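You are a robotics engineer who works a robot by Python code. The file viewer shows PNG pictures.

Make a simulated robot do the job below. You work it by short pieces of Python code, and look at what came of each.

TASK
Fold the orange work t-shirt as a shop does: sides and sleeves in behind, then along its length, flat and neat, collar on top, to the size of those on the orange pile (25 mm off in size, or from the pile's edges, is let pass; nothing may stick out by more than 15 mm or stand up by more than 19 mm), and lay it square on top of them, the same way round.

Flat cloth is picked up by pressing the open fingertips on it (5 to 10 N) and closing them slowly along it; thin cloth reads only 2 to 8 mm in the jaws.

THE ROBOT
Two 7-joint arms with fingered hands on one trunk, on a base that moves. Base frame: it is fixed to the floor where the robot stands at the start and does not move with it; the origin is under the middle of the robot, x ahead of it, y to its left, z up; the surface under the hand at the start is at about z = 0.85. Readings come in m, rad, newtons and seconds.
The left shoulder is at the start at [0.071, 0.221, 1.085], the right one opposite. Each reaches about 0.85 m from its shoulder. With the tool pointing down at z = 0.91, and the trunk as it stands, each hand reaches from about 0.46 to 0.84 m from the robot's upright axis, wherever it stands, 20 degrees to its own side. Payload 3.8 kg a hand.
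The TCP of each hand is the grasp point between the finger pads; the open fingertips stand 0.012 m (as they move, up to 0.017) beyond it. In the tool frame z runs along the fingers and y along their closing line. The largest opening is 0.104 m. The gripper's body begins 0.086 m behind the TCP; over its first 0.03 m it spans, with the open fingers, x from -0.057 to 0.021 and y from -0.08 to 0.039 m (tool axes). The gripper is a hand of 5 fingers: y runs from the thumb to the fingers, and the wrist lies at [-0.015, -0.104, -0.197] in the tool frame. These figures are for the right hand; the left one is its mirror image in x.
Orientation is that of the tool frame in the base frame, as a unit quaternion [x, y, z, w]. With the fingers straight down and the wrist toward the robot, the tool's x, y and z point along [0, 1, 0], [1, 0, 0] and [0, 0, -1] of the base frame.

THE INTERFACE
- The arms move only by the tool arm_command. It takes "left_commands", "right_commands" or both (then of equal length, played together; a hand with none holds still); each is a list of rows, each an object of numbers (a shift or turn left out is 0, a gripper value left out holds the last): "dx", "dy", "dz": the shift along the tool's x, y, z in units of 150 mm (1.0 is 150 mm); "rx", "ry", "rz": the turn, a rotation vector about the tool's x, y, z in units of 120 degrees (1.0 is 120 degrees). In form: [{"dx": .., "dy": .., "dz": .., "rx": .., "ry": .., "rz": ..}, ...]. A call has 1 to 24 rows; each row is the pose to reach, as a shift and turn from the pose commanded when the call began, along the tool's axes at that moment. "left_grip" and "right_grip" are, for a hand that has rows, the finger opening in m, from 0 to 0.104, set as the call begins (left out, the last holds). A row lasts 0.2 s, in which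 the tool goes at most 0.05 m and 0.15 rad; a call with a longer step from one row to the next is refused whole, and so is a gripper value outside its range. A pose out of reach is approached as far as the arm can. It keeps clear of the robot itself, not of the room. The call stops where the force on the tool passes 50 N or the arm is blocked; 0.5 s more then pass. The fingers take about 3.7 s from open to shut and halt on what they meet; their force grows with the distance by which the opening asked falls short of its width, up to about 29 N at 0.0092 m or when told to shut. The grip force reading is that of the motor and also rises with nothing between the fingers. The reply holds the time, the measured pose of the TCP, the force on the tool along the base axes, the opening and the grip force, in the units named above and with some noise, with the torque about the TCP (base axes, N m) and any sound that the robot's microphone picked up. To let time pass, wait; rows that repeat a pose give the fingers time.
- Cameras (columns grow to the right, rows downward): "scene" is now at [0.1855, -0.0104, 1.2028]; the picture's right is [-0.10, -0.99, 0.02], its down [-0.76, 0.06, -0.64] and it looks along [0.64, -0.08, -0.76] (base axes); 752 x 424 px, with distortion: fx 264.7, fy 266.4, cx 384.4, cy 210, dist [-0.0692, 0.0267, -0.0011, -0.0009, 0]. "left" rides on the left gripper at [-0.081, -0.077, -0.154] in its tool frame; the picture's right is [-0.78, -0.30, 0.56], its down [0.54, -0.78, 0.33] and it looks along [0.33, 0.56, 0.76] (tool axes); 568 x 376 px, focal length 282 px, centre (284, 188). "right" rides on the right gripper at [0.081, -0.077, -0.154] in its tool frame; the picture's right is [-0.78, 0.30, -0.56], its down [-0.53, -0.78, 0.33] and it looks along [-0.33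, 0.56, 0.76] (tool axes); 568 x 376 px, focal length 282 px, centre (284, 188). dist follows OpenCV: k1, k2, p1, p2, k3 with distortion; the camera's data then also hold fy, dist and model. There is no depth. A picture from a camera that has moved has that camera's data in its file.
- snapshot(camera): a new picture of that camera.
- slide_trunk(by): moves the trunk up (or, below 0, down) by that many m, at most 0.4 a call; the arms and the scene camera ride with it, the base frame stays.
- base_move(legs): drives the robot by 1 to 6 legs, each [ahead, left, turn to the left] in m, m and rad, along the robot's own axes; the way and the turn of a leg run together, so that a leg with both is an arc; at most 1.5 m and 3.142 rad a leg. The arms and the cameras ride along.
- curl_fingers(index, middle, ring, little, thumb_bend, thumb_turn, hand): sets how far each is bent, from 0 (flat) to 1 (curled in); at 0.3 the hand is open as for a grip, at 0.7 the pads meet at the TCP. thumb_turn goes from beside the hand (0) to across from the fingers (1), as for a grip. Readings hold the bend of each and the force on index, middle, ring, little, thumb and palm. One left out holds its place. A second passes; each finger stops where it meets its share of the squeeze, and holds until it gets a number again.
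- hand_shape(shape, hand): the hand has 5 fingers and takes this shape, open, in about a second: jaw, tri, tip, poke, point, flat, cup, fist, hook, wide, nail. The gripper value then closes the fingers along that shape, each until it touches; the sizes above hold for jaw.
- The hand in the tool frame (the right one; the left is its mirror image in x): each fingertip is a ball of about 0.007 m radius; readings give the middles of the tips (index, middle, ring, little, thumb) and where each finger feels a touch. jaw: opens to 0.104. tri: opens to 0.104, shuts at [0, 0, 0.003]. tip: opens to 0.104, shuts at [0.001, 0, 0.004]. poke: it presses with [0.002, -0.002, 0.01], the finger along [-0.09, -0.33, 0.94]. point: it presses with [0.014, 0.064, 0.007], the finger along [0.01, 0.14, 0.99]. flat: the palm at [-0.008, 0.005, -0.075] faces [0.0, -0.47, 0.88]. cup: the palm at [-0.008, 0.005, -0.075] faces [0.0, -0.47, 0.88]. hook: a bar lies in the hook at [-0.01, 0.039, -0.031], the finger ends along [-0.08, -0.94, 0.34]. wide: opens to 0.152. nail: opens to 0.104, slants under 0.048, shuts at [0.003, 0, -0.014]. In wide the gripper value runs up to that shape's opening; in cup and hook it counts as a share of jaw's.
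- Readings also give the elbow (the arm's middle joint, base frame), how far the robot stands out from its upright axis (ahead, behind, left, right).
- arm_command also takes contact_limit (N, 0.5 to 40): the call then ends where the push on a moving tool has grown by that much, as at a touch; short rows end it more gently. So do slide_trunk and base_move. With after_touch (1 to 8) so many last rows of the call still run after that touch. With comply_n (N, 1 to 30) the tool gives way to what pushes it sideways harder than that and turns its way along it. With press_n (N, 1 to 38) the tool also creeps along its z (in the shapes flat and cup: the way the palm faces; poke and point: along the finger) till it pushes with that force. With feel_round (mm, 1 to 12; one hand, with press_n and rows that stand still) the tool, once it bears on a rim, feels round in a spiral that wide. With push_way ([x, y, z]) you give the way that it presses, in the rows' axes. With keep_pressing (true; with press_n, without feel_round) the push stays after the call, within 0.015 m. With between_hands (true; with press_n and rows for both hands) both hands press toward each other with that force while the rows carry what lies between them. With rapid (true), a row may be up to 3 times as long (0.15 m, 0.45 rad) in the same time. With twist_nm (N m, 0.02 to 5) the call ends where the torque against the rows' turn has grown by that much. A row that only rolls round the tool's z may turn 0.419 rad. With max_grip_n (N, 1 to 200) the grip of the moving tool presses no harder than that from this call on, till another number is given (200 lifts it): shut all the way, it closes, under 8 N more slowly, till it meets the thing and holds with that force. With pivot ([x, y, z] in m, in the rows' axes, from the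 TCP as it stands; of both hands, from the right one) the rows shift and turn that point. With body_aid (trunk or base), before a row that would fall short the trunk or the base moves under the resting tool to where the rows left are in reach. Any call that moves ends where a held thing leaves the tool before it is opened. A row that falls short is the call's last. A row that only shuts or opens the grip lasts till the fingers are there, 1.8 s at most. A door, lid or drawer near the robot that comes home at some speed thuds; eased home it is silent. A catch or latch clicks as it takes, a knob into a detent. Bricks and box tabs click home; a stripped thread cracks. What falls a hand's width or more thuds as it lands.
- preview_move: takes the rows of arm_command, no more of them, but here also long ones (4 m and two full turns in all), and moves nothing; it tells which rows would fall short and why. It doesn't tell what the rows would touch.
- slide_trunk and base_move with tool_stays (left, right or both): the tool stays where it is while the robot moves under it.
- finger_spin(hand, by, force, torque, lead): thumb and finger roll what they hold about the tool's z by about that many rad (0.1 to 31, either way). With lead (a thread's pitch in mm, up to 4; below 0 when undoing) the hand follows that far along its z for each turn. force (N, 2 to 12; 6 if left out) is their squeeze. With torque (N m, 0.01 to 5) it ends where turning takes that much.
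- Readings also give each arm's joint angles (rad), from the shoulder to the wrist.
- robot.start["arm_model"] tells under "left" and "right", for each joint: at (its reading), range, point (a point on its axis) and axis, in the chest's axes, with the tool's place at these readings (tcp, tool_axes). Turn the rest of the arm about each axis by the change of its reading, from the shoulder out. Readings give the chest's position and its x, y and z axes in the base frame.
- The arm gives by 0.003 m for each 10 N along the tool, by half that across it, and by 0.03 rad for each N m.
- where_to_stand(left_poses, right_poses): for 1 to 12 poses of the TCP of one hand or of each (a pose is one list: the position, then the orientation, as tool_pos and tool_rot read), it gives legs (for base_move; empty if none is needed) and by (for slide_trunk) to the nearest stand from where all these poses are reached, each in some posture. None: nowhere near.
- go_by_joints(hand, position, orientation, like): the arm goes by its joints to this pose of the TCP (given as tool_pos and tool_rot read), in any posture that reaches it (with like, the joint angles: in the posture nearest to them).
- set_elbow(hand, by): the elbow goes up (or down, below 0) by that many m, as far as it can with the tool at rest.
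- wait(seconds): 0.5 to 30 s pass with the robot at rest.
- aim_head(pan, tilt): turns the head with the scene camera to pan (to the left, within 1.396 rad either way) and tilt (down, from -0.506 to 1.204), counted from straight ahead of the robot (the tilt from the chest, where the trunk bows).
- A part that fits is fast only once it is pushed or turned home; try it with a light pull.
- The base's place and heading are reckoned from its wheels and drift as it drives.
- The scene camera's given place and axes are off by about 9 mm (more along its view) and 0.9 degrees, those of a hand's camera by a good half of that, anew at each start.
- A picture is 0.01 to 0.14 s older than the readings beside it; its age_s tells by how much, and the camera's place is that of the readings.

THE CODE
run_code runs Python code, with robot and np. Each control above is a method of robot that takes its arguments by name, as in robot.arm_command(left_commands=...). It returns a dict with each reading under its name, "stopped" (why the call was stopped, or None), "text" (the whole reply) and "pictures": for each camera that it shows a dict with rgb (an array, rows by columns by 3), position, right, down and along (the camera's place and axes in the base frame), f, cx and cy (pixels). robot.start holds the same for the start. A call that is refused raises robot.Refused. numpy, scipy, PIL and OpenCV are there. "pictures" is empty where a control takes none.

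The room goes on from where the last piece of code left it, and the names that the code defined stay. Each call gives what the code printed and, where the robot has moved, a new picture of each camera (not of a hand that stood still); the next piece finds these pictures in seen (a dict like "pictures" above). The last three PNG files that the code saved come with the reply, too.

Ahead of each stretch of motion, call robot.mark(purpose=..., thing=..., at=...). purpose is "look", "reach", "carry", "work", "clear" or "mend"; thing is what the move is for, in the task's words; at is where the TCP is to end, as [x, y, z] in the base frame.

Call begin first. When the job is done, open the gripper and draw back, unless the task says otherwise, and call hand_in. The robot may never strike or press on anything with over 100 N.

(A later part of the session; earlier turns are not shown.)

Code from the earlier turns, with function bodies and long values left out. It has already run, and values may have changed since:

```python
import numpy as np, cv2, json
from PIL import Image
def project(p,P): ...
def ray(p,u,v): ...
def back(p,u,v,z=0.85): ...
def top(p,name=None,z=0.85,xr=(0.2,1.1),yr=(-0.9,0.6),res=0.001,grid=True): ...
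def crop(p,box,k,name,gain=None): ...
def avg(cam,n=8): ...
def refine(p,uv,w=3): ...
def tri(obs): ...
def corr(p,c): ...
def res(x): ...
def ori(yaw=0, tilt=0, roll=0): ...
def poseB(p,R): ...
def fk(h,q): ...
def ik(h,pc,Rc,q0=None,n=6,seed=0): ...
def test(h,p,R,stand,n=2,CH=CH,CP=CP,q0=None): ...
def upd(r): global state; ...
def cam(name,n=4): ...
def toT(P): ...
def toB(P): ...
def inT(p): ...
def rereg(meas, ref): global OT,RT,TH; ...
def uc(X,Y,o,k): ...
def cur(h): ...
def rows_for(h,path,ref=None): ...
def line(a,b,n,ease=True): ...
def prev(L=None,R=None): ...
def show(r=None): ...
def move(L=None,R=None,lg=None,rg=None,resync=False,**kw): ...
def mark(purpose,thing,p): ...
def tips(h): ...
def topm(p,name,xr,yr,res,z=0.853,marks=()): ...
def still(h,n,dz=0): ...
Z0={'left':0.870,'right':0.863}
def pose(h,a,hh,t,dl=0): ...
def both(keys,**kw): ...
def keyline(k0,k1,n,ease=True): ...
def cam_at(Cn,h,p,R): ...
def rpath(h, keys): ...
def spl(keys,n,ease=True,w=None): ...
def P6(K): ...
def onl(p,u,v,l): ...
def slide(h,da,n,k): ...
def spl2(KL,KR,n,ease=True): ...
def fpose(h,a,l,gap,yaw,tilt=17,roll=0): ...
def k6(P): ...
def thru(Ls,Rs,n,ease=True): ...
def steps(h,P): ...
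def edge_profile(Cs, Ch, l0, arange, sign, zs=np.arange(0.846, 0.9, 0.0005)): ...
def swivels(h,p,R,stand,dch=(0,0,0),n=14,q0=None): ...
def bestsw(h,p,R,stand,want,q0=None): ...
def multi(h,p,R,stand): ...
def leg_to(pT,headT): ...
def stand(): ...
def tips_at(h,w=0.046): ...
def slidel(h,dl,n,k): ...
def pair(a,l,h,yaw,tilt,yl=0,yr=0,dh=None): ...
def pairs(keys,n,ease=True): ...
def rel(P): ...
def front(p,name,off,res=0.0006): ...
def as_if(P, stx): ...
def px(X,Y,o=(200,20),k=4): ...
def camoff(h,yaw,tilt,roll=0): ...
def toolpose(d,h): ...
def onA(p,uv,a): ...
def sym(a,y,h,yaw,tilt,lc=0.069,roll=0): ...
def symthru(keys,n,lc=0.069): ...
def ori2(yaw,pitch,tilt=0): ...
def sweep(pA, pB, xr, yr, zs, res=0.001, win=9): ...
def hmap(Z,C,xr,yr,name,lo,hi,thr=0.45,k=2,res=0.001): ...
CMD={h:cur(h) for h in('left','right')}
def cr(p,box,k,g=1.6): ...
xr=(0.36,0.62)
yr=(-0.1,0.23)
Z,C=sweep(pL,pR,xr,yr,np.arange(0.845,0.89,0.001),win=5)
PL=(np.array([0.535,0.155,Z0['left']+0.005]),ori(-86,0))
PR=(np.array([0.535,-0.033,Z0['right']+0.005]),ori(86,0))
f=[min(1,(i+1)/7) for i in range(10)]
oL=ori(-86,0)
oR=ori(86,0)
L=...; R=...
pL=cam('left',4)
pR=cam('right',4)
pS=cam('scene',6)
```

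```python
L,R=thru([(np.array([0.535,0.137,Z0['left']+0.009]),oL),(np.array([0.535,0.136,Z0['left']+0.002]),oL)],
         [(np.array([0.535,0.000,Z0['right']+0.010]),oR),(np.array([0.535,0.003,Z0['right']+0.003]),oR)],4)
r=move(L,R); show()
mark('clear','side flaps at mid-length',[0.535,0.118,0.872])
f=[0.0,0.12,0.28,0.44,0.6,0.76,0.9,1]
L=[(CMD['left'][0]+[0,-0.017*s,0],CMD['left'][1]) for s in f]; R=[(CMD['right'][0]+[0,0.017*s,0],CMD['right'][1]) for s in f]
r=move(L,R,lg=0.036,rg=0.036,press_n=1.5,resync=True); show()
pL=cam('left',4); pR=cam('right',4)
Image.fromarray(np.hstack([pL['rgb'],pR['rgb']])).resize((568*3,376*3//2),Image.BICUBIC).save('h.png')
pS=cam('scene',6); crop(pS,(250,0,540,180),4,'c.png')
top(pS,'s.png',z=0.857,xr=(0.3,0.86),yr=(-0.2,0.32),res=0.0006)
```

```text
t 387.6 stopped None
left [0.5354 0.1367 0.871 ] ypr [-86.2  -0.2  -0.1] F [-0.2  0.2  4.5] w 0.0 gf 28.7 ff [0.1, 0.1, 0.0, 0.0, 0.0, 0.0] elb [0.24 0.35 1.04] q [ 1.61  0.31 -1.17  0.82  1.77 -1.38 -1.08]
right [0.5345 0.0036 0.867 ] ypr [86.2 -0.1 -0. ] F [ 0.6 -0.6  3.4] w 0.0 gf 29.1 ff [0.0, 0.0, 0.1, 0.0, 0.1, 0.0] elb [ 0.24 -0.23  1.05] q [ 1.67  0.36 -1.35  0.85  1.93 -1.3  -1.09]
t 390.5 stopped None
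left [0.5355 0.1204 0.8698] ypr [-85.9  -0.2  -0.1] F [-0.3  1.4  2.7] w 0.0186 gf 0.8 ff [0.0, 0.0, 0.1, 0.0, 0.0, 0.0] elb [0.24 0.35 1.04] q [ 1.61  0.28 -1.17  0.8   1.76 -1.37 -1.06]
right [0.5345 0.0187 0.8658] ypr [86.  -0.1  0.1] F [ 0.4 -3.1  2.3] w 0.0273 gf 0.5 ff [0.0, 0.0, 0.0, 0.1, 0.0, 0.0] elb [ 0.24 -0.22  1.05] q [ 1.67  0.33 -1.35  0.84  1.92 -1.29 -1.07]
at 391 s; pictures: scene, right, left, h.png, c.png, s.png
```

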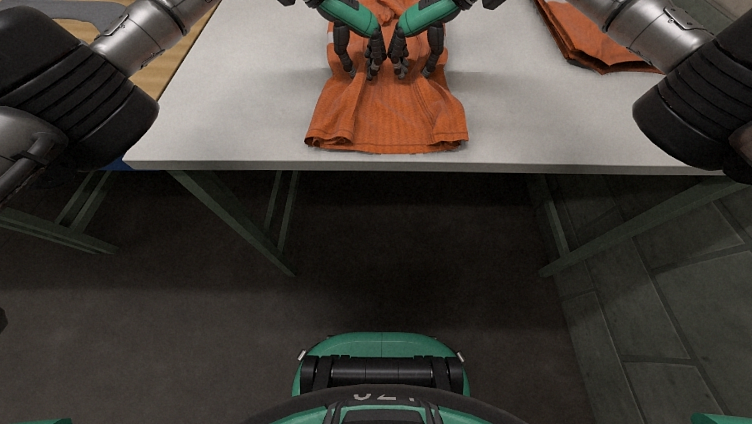

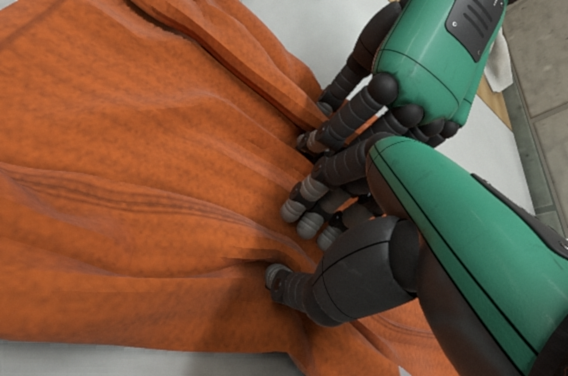

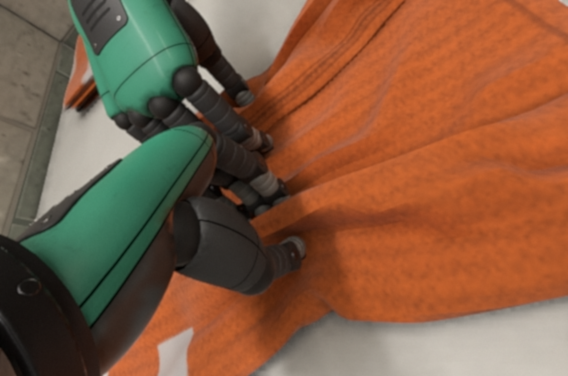

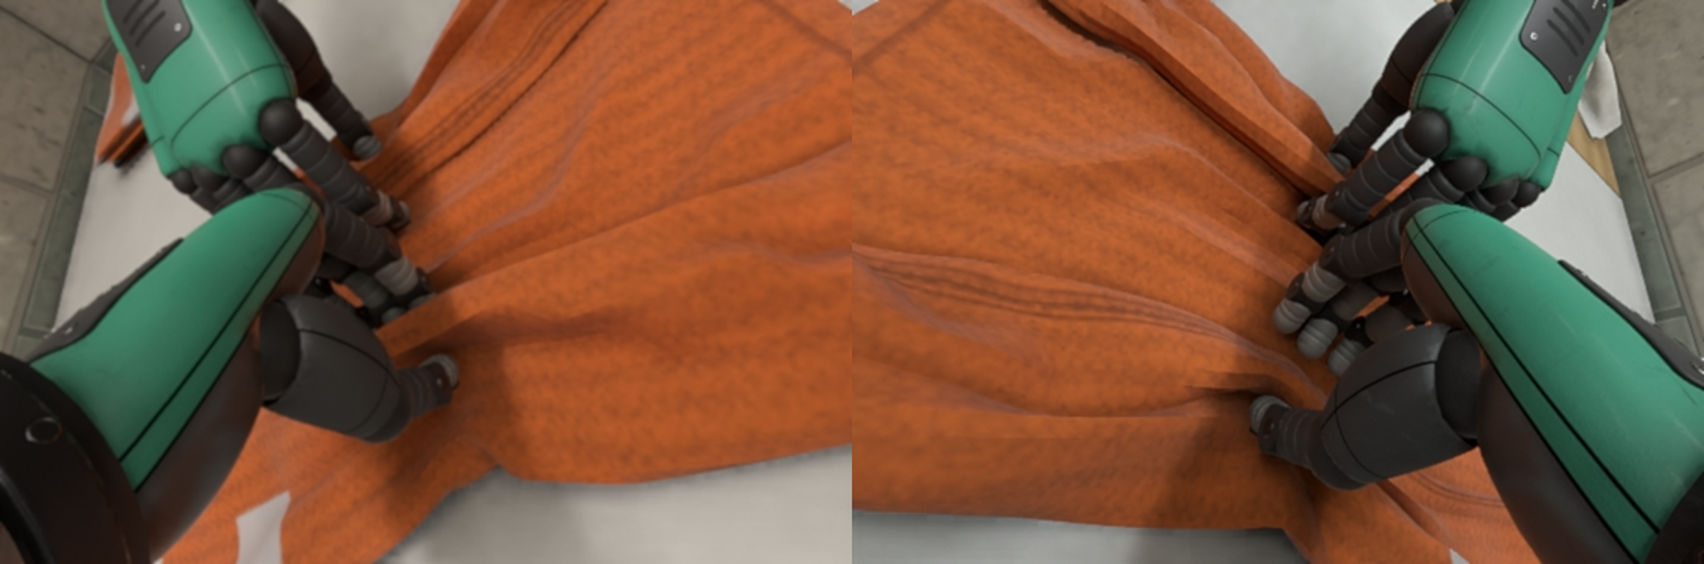

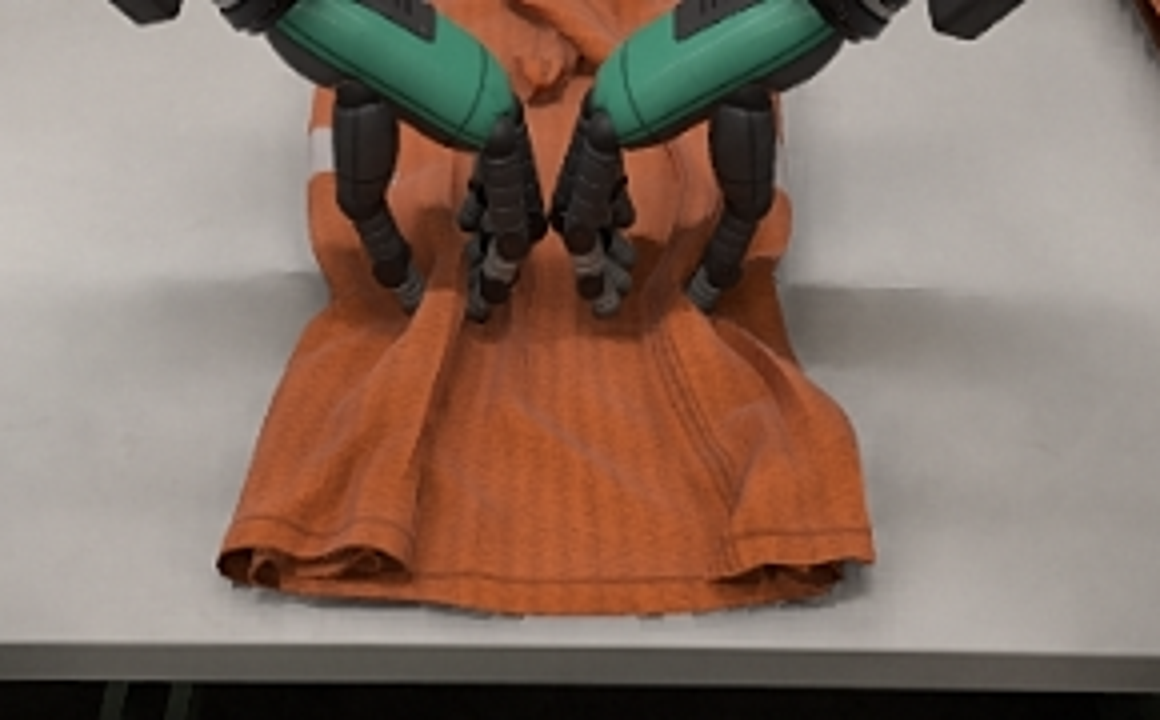

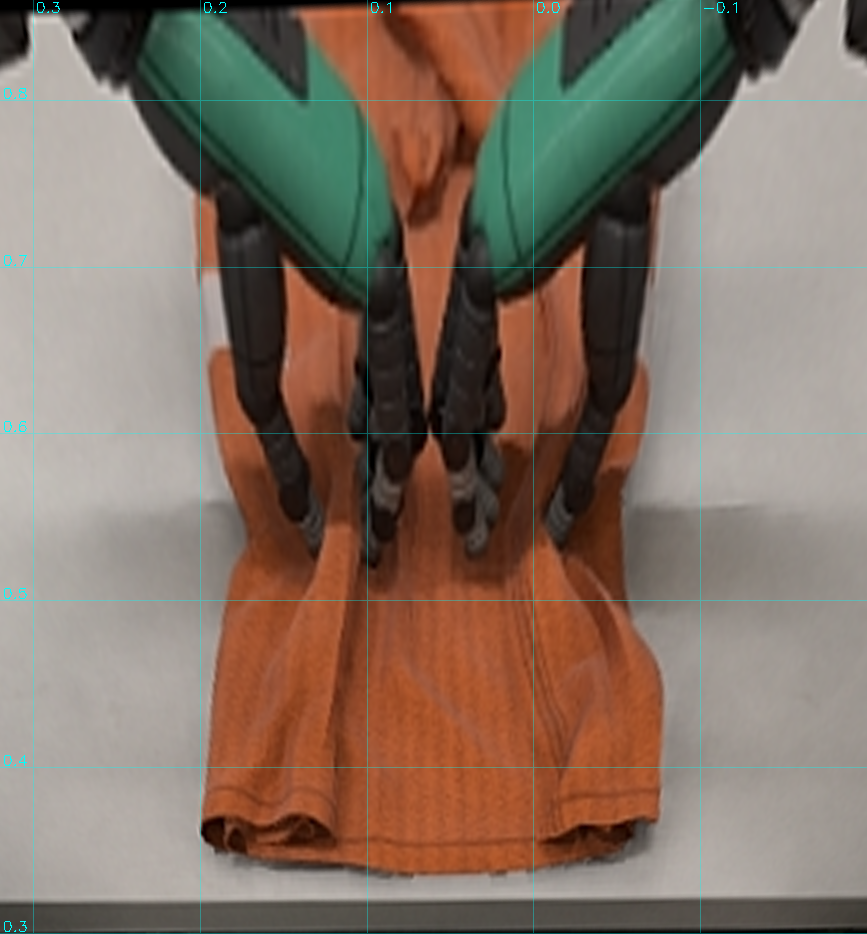

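```python
mark('mend','orange work t-shirt',[0.535,0.146,0.87])
f=[0.1,0.3,0.55,0.8,0.95,1]
L=[(CMD['left'][0]+[0,0.026*s,0],CMD['left'][1]) for s in f]; R=[(CMD['right'][0]+[0,-0.022*s,0],CMD['right'][1]) for s in f]
r=move(L,R,press_n=2.5,resync=True); show()
pL=cam('left',4); pR=cam('right',4)
Image.fromarray(np.hstack([pL['rgb'],pR['rgb']])).resize((568*3,376*3//2),Image.BICUBIC).save('h.png')
pS=cam('scene',6); crop(pS,(250,0,540,180),4,'c.png')
top(pS,'s.png',z=0.857,xr=(0.3,0.86),yr=(-0.2,0.32),res=0.0006)
```

```text
t 392.1 stopped None
left [0.5354 0.1449 0.8704] ypr [-86.2  -0.2  -0.1] F [-0.1 -1.9  2.5] w 0.0186 gf 0.8 ff [0.0, 0.1, 0.1, 0.0, 0.0, 0.0] elb [0.23 0.36 1.04] q [ 1.6   0.33 -1.15  0.82  1.76 -1.39 -1.09]
right [ 0.5348 -0.0019  0.8653] ypr [86.2 -0.2  0.1] F [0.3 0.7 1.9] w 0.0222 gf 0.4 ff [0.0, 0.0, 0.0, 0.1, 0.0, 0.1] elb [ 0.24 -0.23  1.05] q [ 1.66  0.37 -1.34  0.86  1.92 -1.31 -1.09]
at 392 s; pictures: scene, right, left, h.png, c.png, s.png
```

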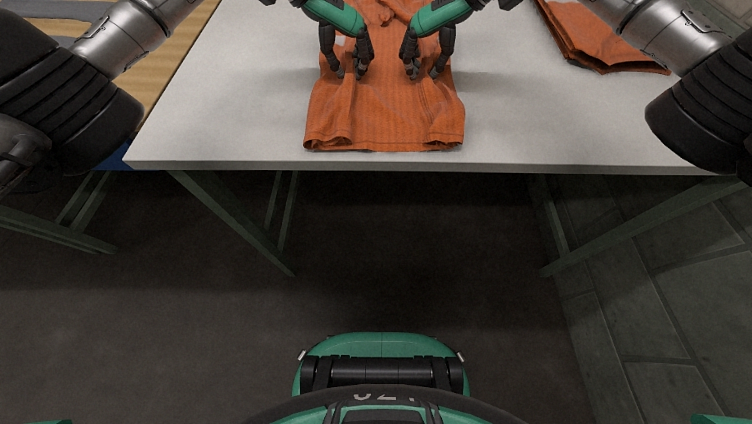

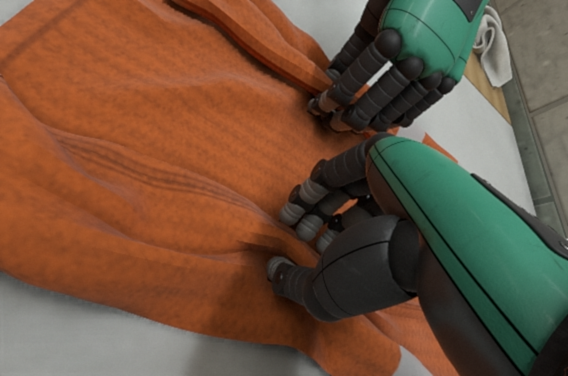

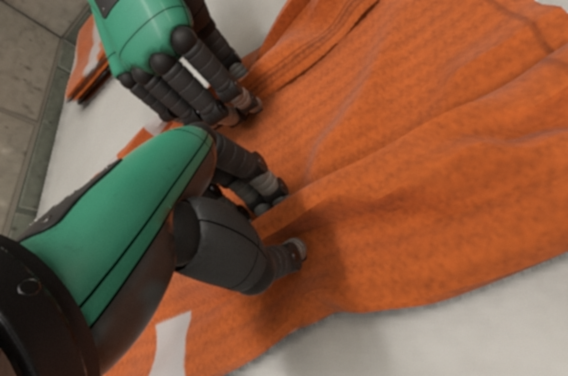

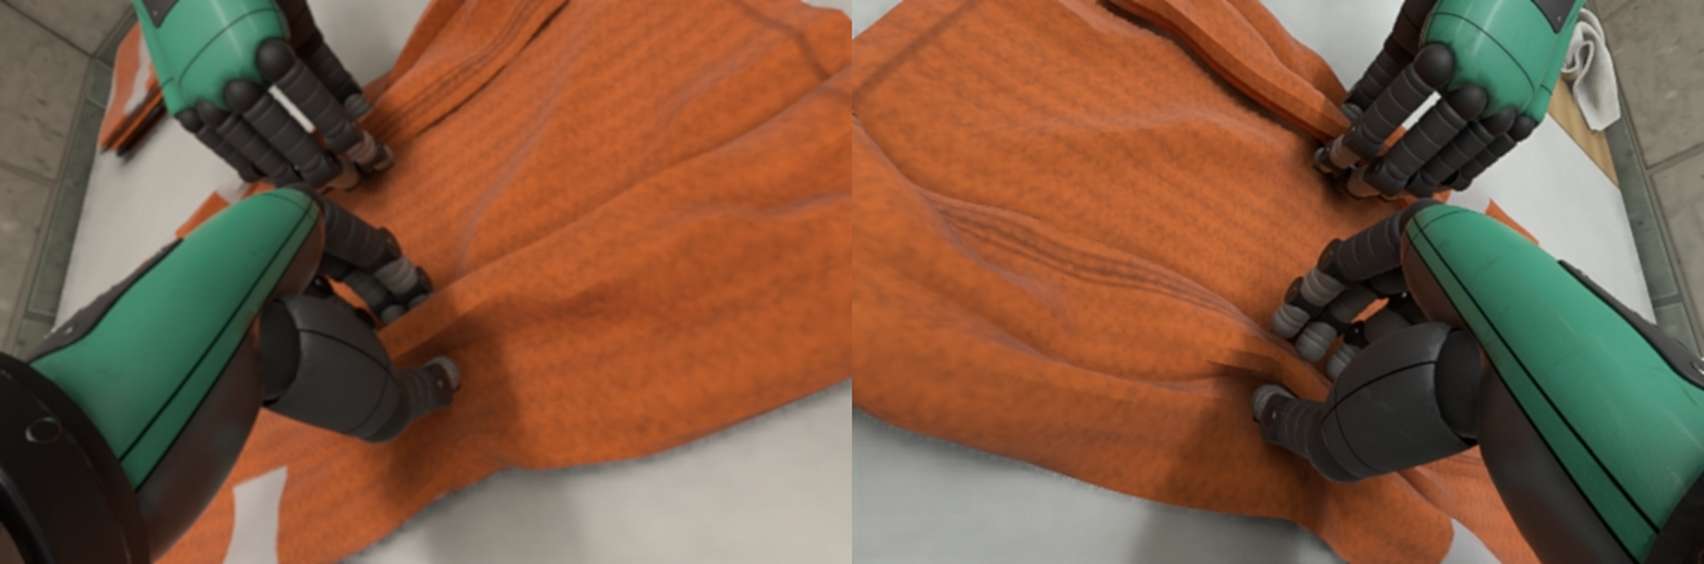

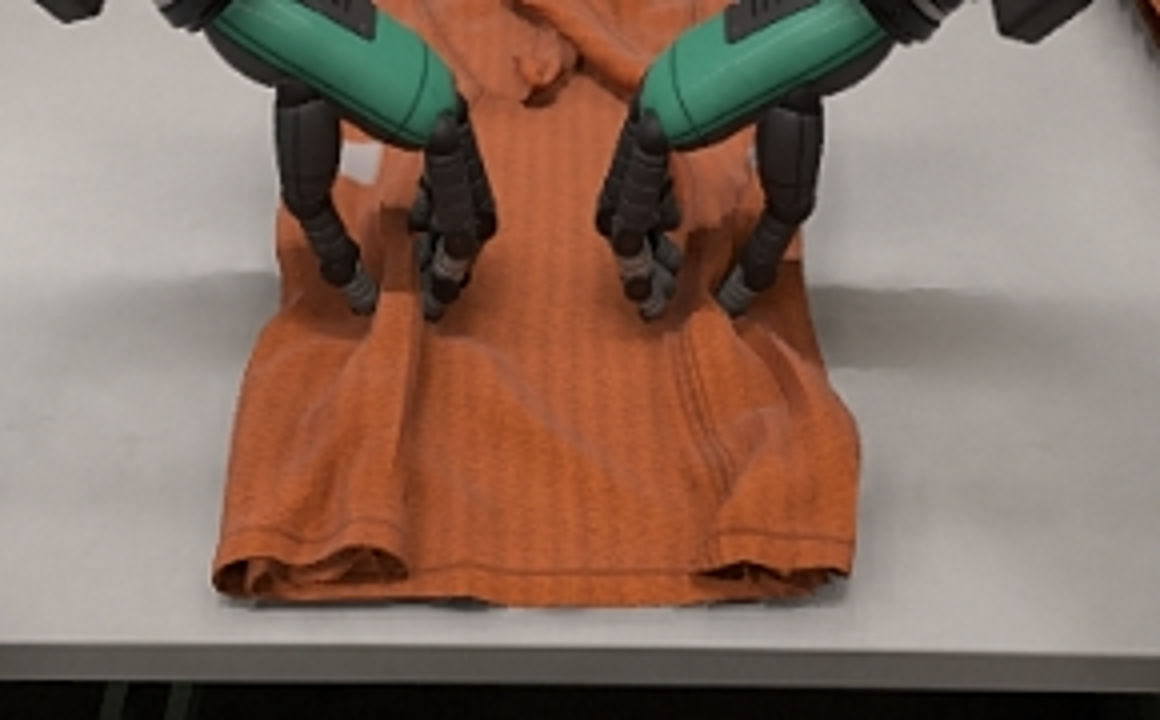

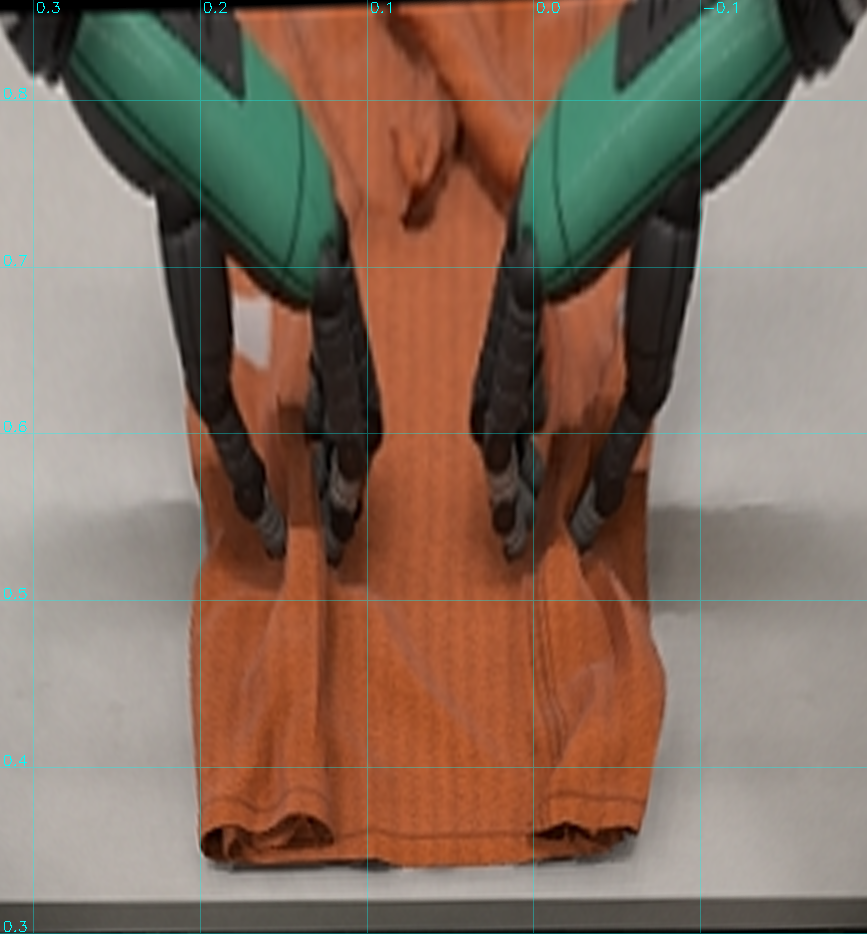

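```python
mark('clear','side flaps at mid-length',[0.50,0.15,0.92])
oL=ori(-86,0); oR=ori(86,0)
L,R=thru([(np.array([0.535,0.143,Z0['left']+0.007]),oL),(np.array([0.535,0.130,Z0['left']+0.013]),oL),(np.array([0.533,0.130,Z0['left']+0.035]),oL),(np.array([0.50,0.15,Z0['left']+0.055]),ori(-72,0))],
         [(np.array([0.535,0.000,Z0['right']+0.009]),oR),(np.array([0.535,0.011,Z0['right']+0.014]),oR),(np.array([0.533,0.011,Z0['right']+0.035]),oR),(np.array([0.50,-0.018,Z0['right']+0.055]),ori(72,0))],9)
print(steps('left',L))
r=move(L,R); show()
pL=cam('left',4); pR=cam('right',4)
Image.fromarray(np.hstack([pL['rgb'],pR['rgb']])).resize((568*3,376*3//2),Image.BICUBIC).save('h.png')
pS=cam('scene',6); crop(pS,(250,0,540,180),4,'c.png')
top(pS,'s.png',z=0.857,xr=(0.3,0.86),yr=(-0.2,0.32),res=0.0006)
```

```text
(np.float64(0.014), 0.065)
t 394.4 stopped None
left [0.5001 0.1508 0.9233] ypr [-71.5  -0.2   0.1] F [-0.  -0.5 -0.2] w 0.036 gf 0.1 ff [0.0, 0.1, 0.0, 0.0, 0.0, 0.0] elb [0.21 0.42 1.04] q [ 1.59  0.56 -1.13  1.3   1.66 -1.3  -0.59]
right [ 0.4996 -0.018   0.9167] ypr [71.8 -0.1 -0. ] F [ 0.3 -0.2  0.2] w 0.0357 gf 0.1 ff [0.0, 0.0, 0.0, 0.0, 0.0, 0.0] elb [ 0.21 -0.3   1.07] q [ 1.72  0.64 -1.36  1.32  1.83 -1.18 -0.62]
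at 394 s; pictures: scene, right, left, h.png, c.png, s.png
```

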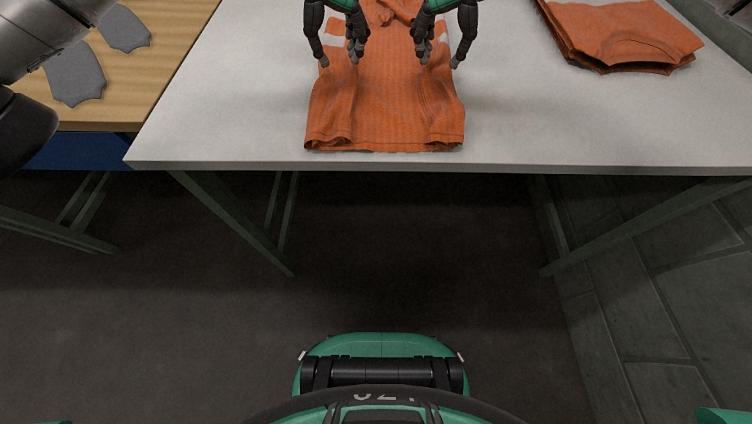

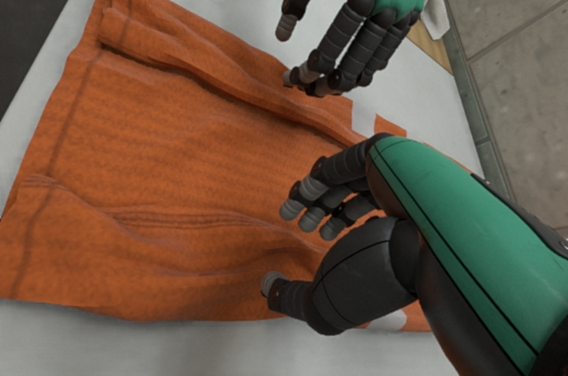

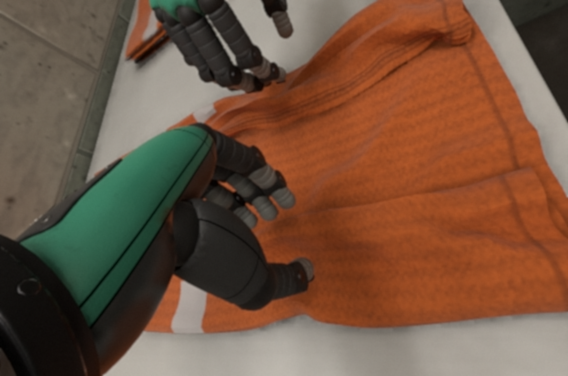

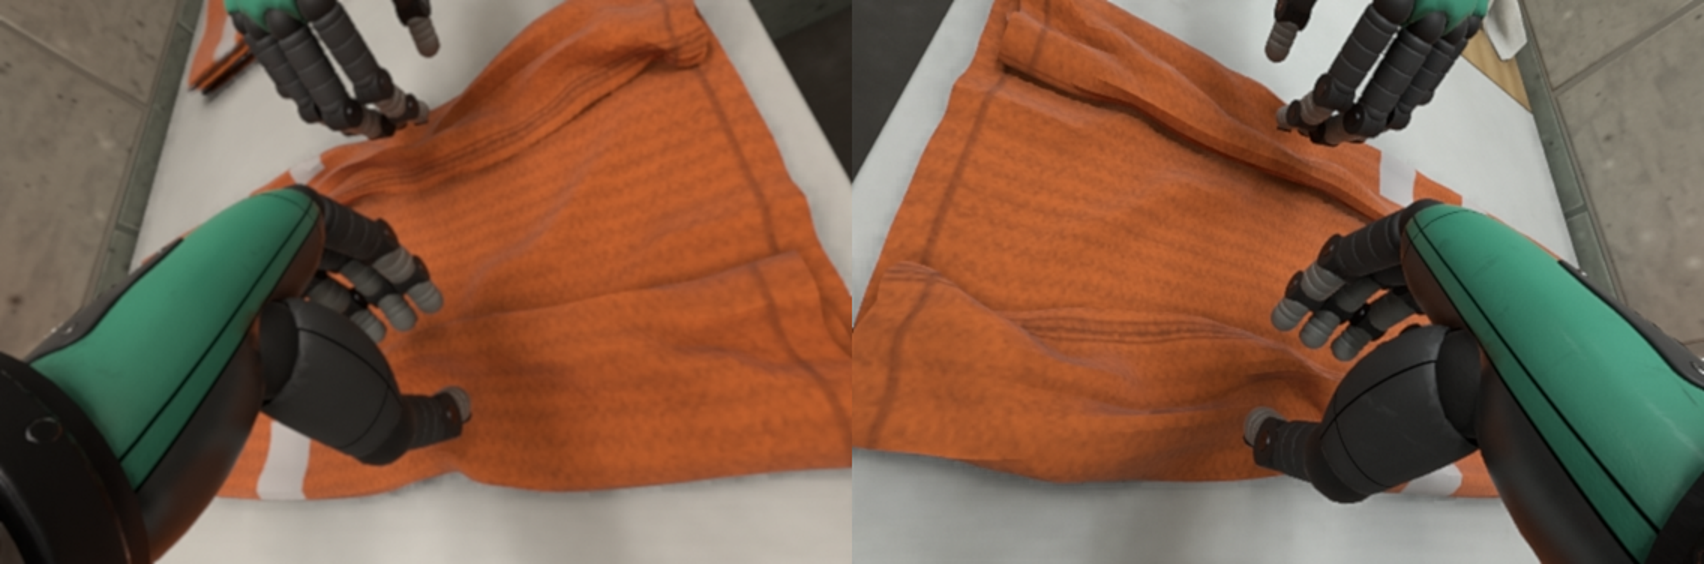

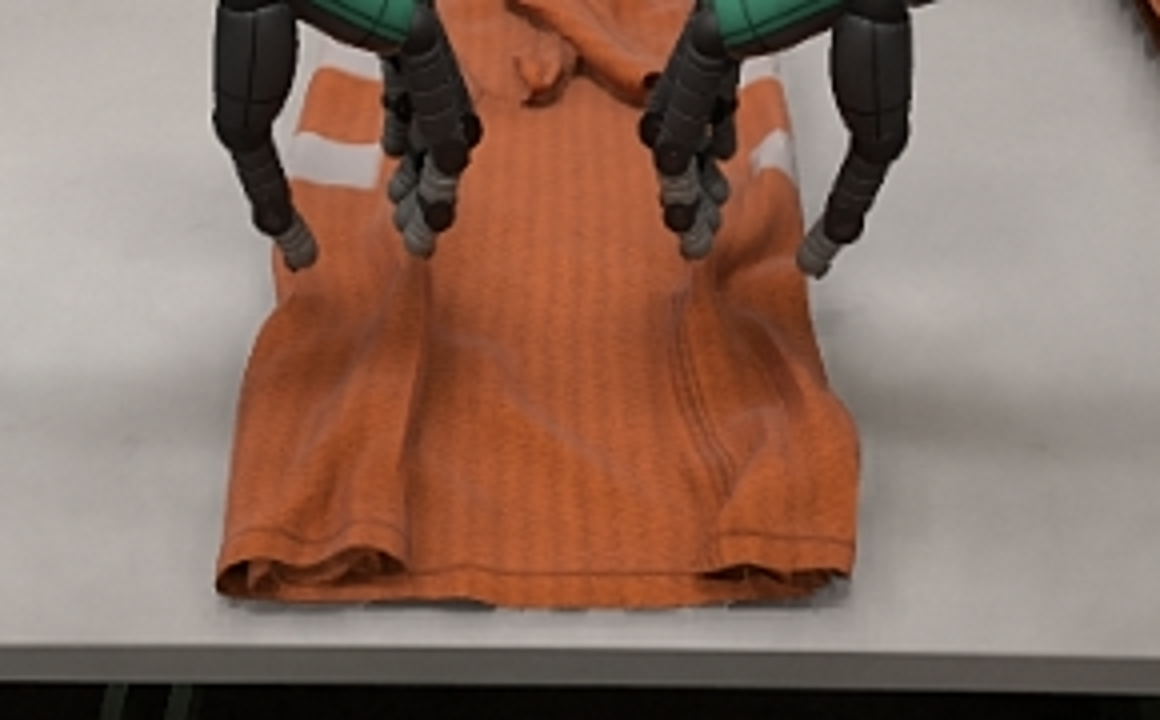

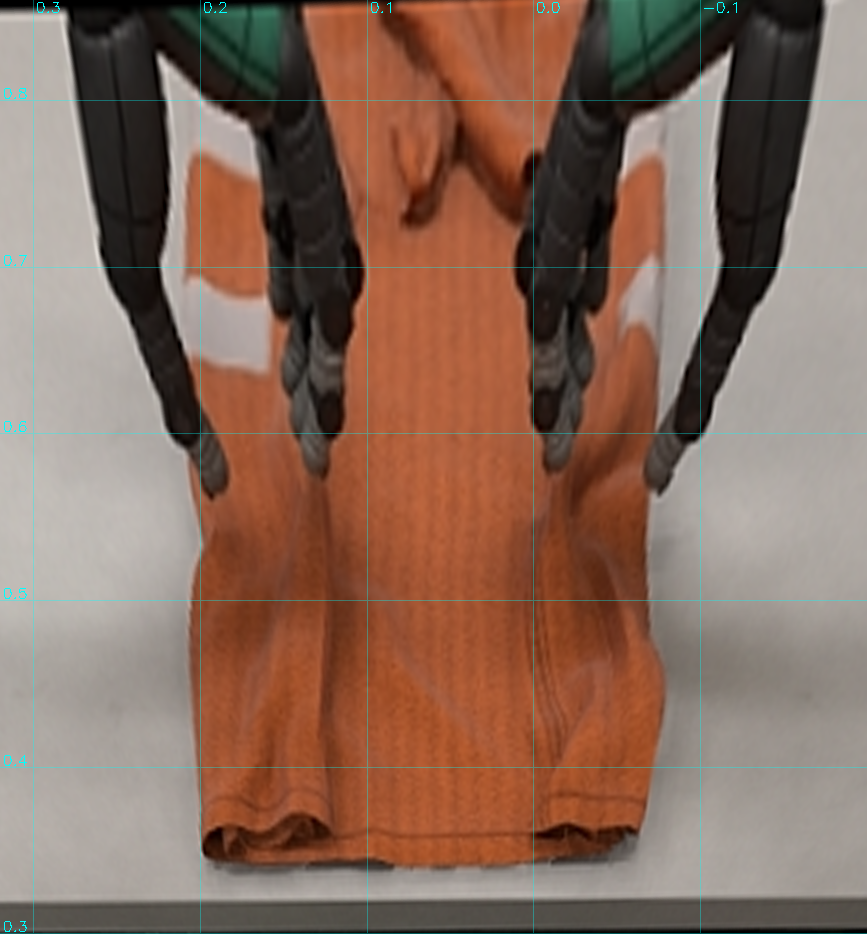

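```python
mark('reach','hem of the orange work t-shirt',[0.388,0.163,0.872])
L,R=symthru([(0.43,0.092,0.058,42,0),(0.388,0.097,0.042,18,0)],9,0.068)
print(steps('left',L),prev(L,R)[:60]); print(camoff('left',-18,0),camoff('right',18,0))
r=move(L,R,lg=0.046,rg=0.046); show()
pS=cam('scene',8); pL=cam('left',6); pR=cam('right',6)
Image.fromarray(np.hstack([pL['rgb'],pR['rgb']])).resize((568*3,376*3//2),Image.BICUBIC).save('h.png')
a=top(pL,None,z=0.857,xr=(0.3,0.55),yr=(-0.11,0.24),res=0.0005)
b=top(pR,None,z=0.857,xr=(0.3,0.55),yr=(-0.11,0.24),res=0.0005)
Image.fromarray(np.hstack([a,b])).save('c.png')
top(pS,'s.png',z=0.857,xr=(0.3,0.86),yr=(-0.2,0.32),res=0.0006)
print(tips('left').round(3),tips('right').round(3))
```

```text
(np.float64(0.016), 0.13) every row is in reach
left fingertips at the last pose, as n
[-0.09826173 -0.05324127  0.154     ] [-0.09826173  0.05324127  0.154     ]
t 396.6 stopped None
left [0.3877 0.1643 0.9106] ypr [-17.5   0.    0.1] F [ 0.2 -0.2 -0.4] w 0.0444 gf 0.0 ff [0.1, 0.1, 0.0, 0.0, 0.1, 0.0] elb [0.15 0.5  1.05] q [ 1.59  0.9  -1.26  2.15  1.03 -1.36  0.92]
right [ 0.3875 -0.0296  0.904 ] ypr [17.8  0.2  0.4] F [0.4 0.  0.5] w 0.0444 gf 0.1 ff [0.0, 0.0, 0.0, 0.0, 0.0, 0.0] elb [ 0.15 -0.37  1.08] q [ 1.8   0.96 -1.51  2.17  1.09 -1.23  0.98]
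[[0.415 0.149 0.906]
 [0.419 0.165 0.906]
 [0.426 0.18  0.911]
 [0.432 0.196 0.923]
 [0.359 0.173 0.908]] [[ 0.414 -0.015  0.9  ]
 [ 0.42  -0.031  0.9  ]
 [ 0.425 -0.046  0.904]
 [ 0.432 -0.061  0.916]
 [ 0.358 -0.04   0.9  ]]
at 397 s; pictures: scene, right, left, h.png, c.png, s.png
```

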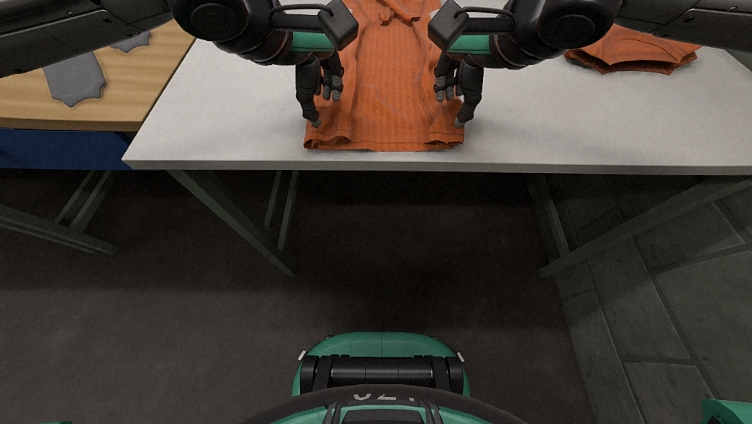

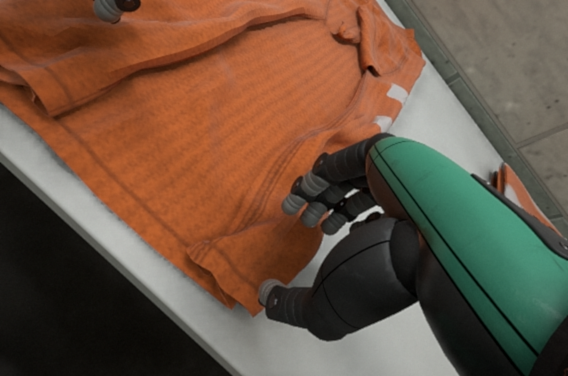

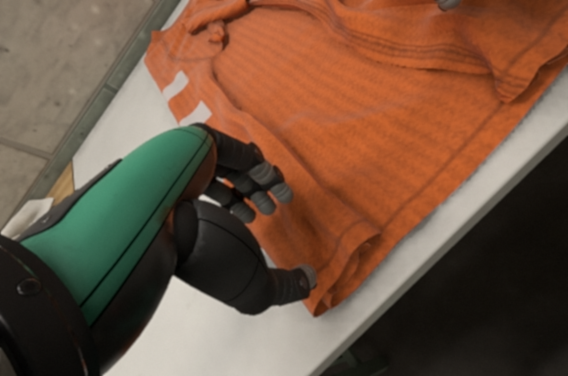

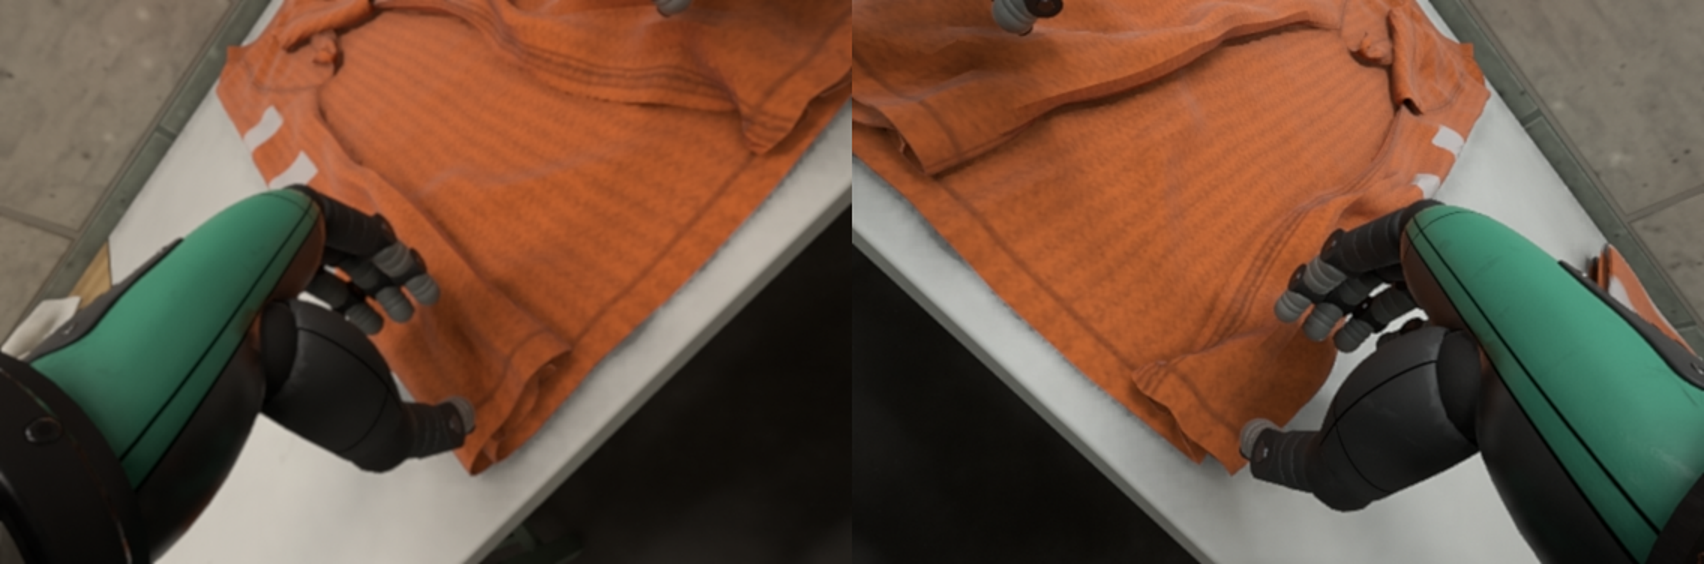

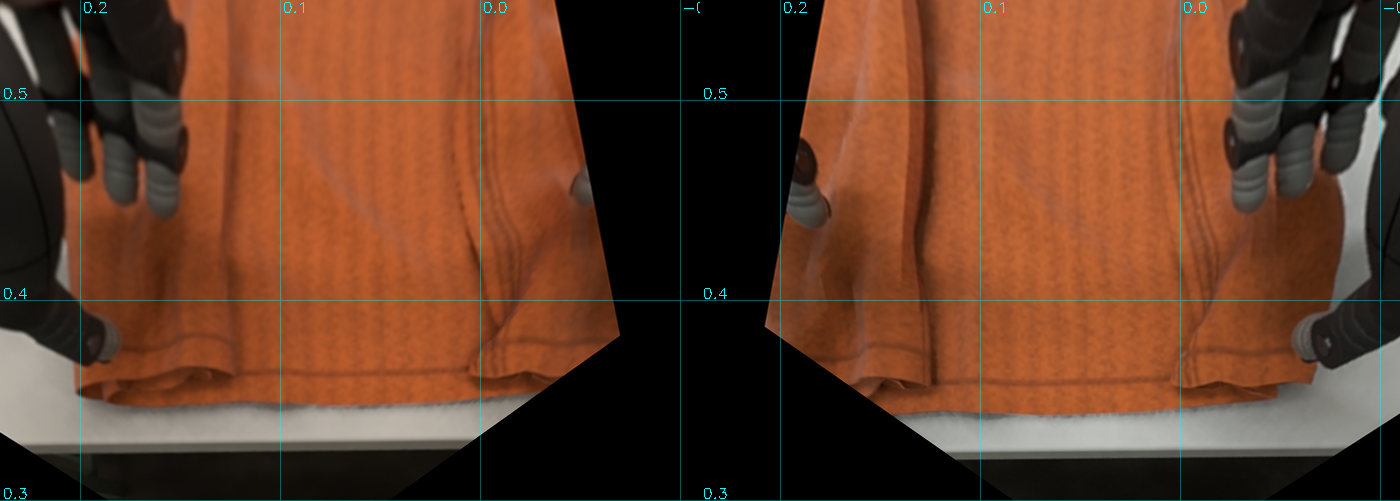

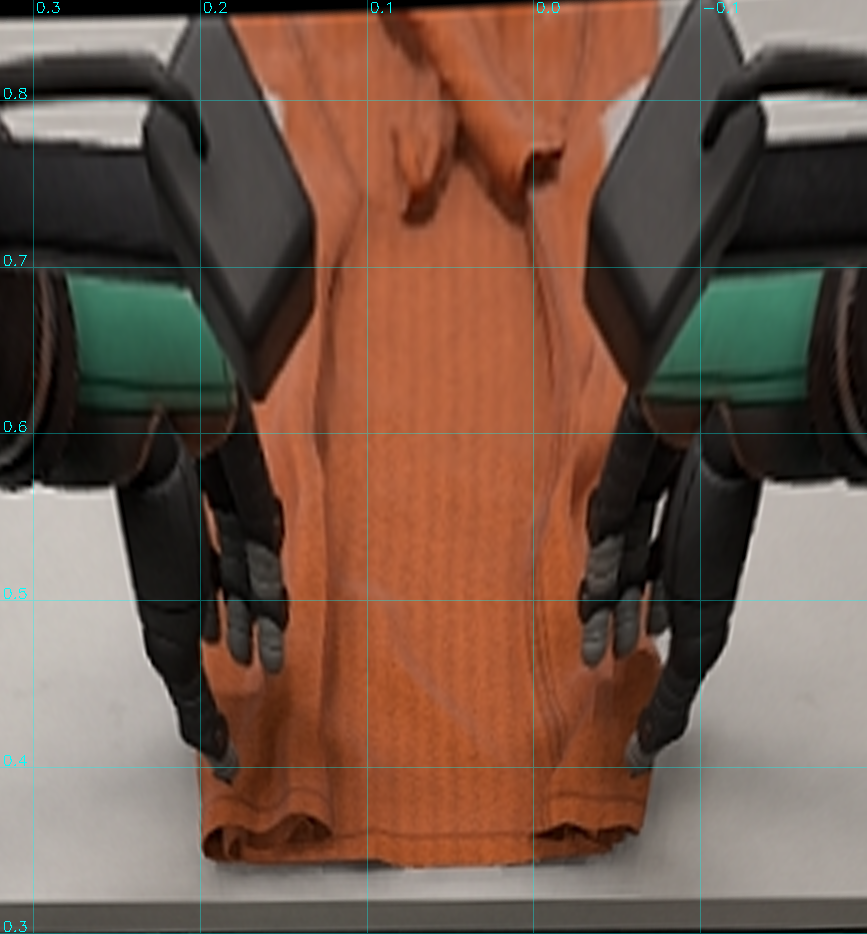

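```python
PL=(np.array([0.383,0.158,Z0['left']+0.004]),ori(-20,0)); PR=(np.array([0.384,-0.025,Z0['right']+0.004]),ori(20,0))
L,R=thru([(PL[0]+[0.001,0,0.02],PL[1]),PL],[(PR[0]+[0.001,0,0.02],PR[1]),PR],4)
r=move(L,R,lg=0.049,rg=0.049)
r=move(still('left',4),still('right',4),press_n=7.5,resync=True); show()
pL0=cam('left',3); pR0=cam('right',3)
mark('work','hem of the orange work t-shirt',CMD['left'][0])
f=[min(1,(i+1)/8.5) for i in range(11)]
L=[(CMD['left'][0]+[0,-0.006*s,0],CMD['left'][1]) for s in f]; R=[(CMD['right'][0]+[0,0.006*s,0],CMD['right'][1]) for s in f]
r=move(L,R,lg=0,rg=0,press_n=7.5,resync=True); show()
pL=cam('left',4); pR=cam('right',4)
Image.fromarray(np.vstack([np.hstack([cr(pL0,(200,130,420,330),3,1.3),cr(pR0,(150,130,370,330),3,1.3)]),np.hstack([cr(pL,(200,130,420,330),3,1.3),cr(pR,(150,130,370,330),3,1.3)])])).save('h.png')
pS=cam('scene',4); crop(pS,(250,0,540,180),4,'s.png')
```

```text
t 399.6 stopped None
left [0.3831 0.1575 0.8708] ypr [-19.6   0.5   0. ] F [-0.1  0.5  5.4] w 0.0486 gf 0.0 ff [0.1, 0.0, 0.0, 0.1, 0.1, 0.1] elb [0.15 0.5  1.03] q [ 1.5   0.9  -1.31  2.16  0.93 -1.28  0.92]
right [ 0.3842 -0.0249  0.8645] ypr [19.9  0.4 -0.1] F [0.3 0.  6.9] w 0.0477 gf 0.0 ff [0.0, 0.0, 0.1, 0.0, 0.0, 0.0] elb [ 0.15 -0.37  1.07] q [ 1.73  0.96 -1.57  2.17  0.98 -1.15  1.  ]
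t 404.6 stopped None
left [0.383  0.1522 0.8709] ypr [-19.6   0.4   0.1] F [-0.3  1.2  7.5] w 0.0003 gf 28.8 ff [0.0, 0.1, 0.1, 0.0, 0.1, 0.0] elb [0.15 0.5  1.03] q [ 1.5   0.88 -1.31  2.15  0.92 -1.29  0.93]
right [ 0.3843 -0.0204  0.8652] ypr [19.7  0.3 -0.2] F [ 0.7 -1.9  8. ] w 0.0 gf 28.6 ff [0.0, 0.1, 0.0, 0.0, 0.0, 0.0] elb [ 0.15 -0.37  1.07] q [ 1.73  0.94 -1.56  2.16  0.98 -1.17  1.  ]
at 405 s; pictures: scene, right, left, h.png, s.png
```

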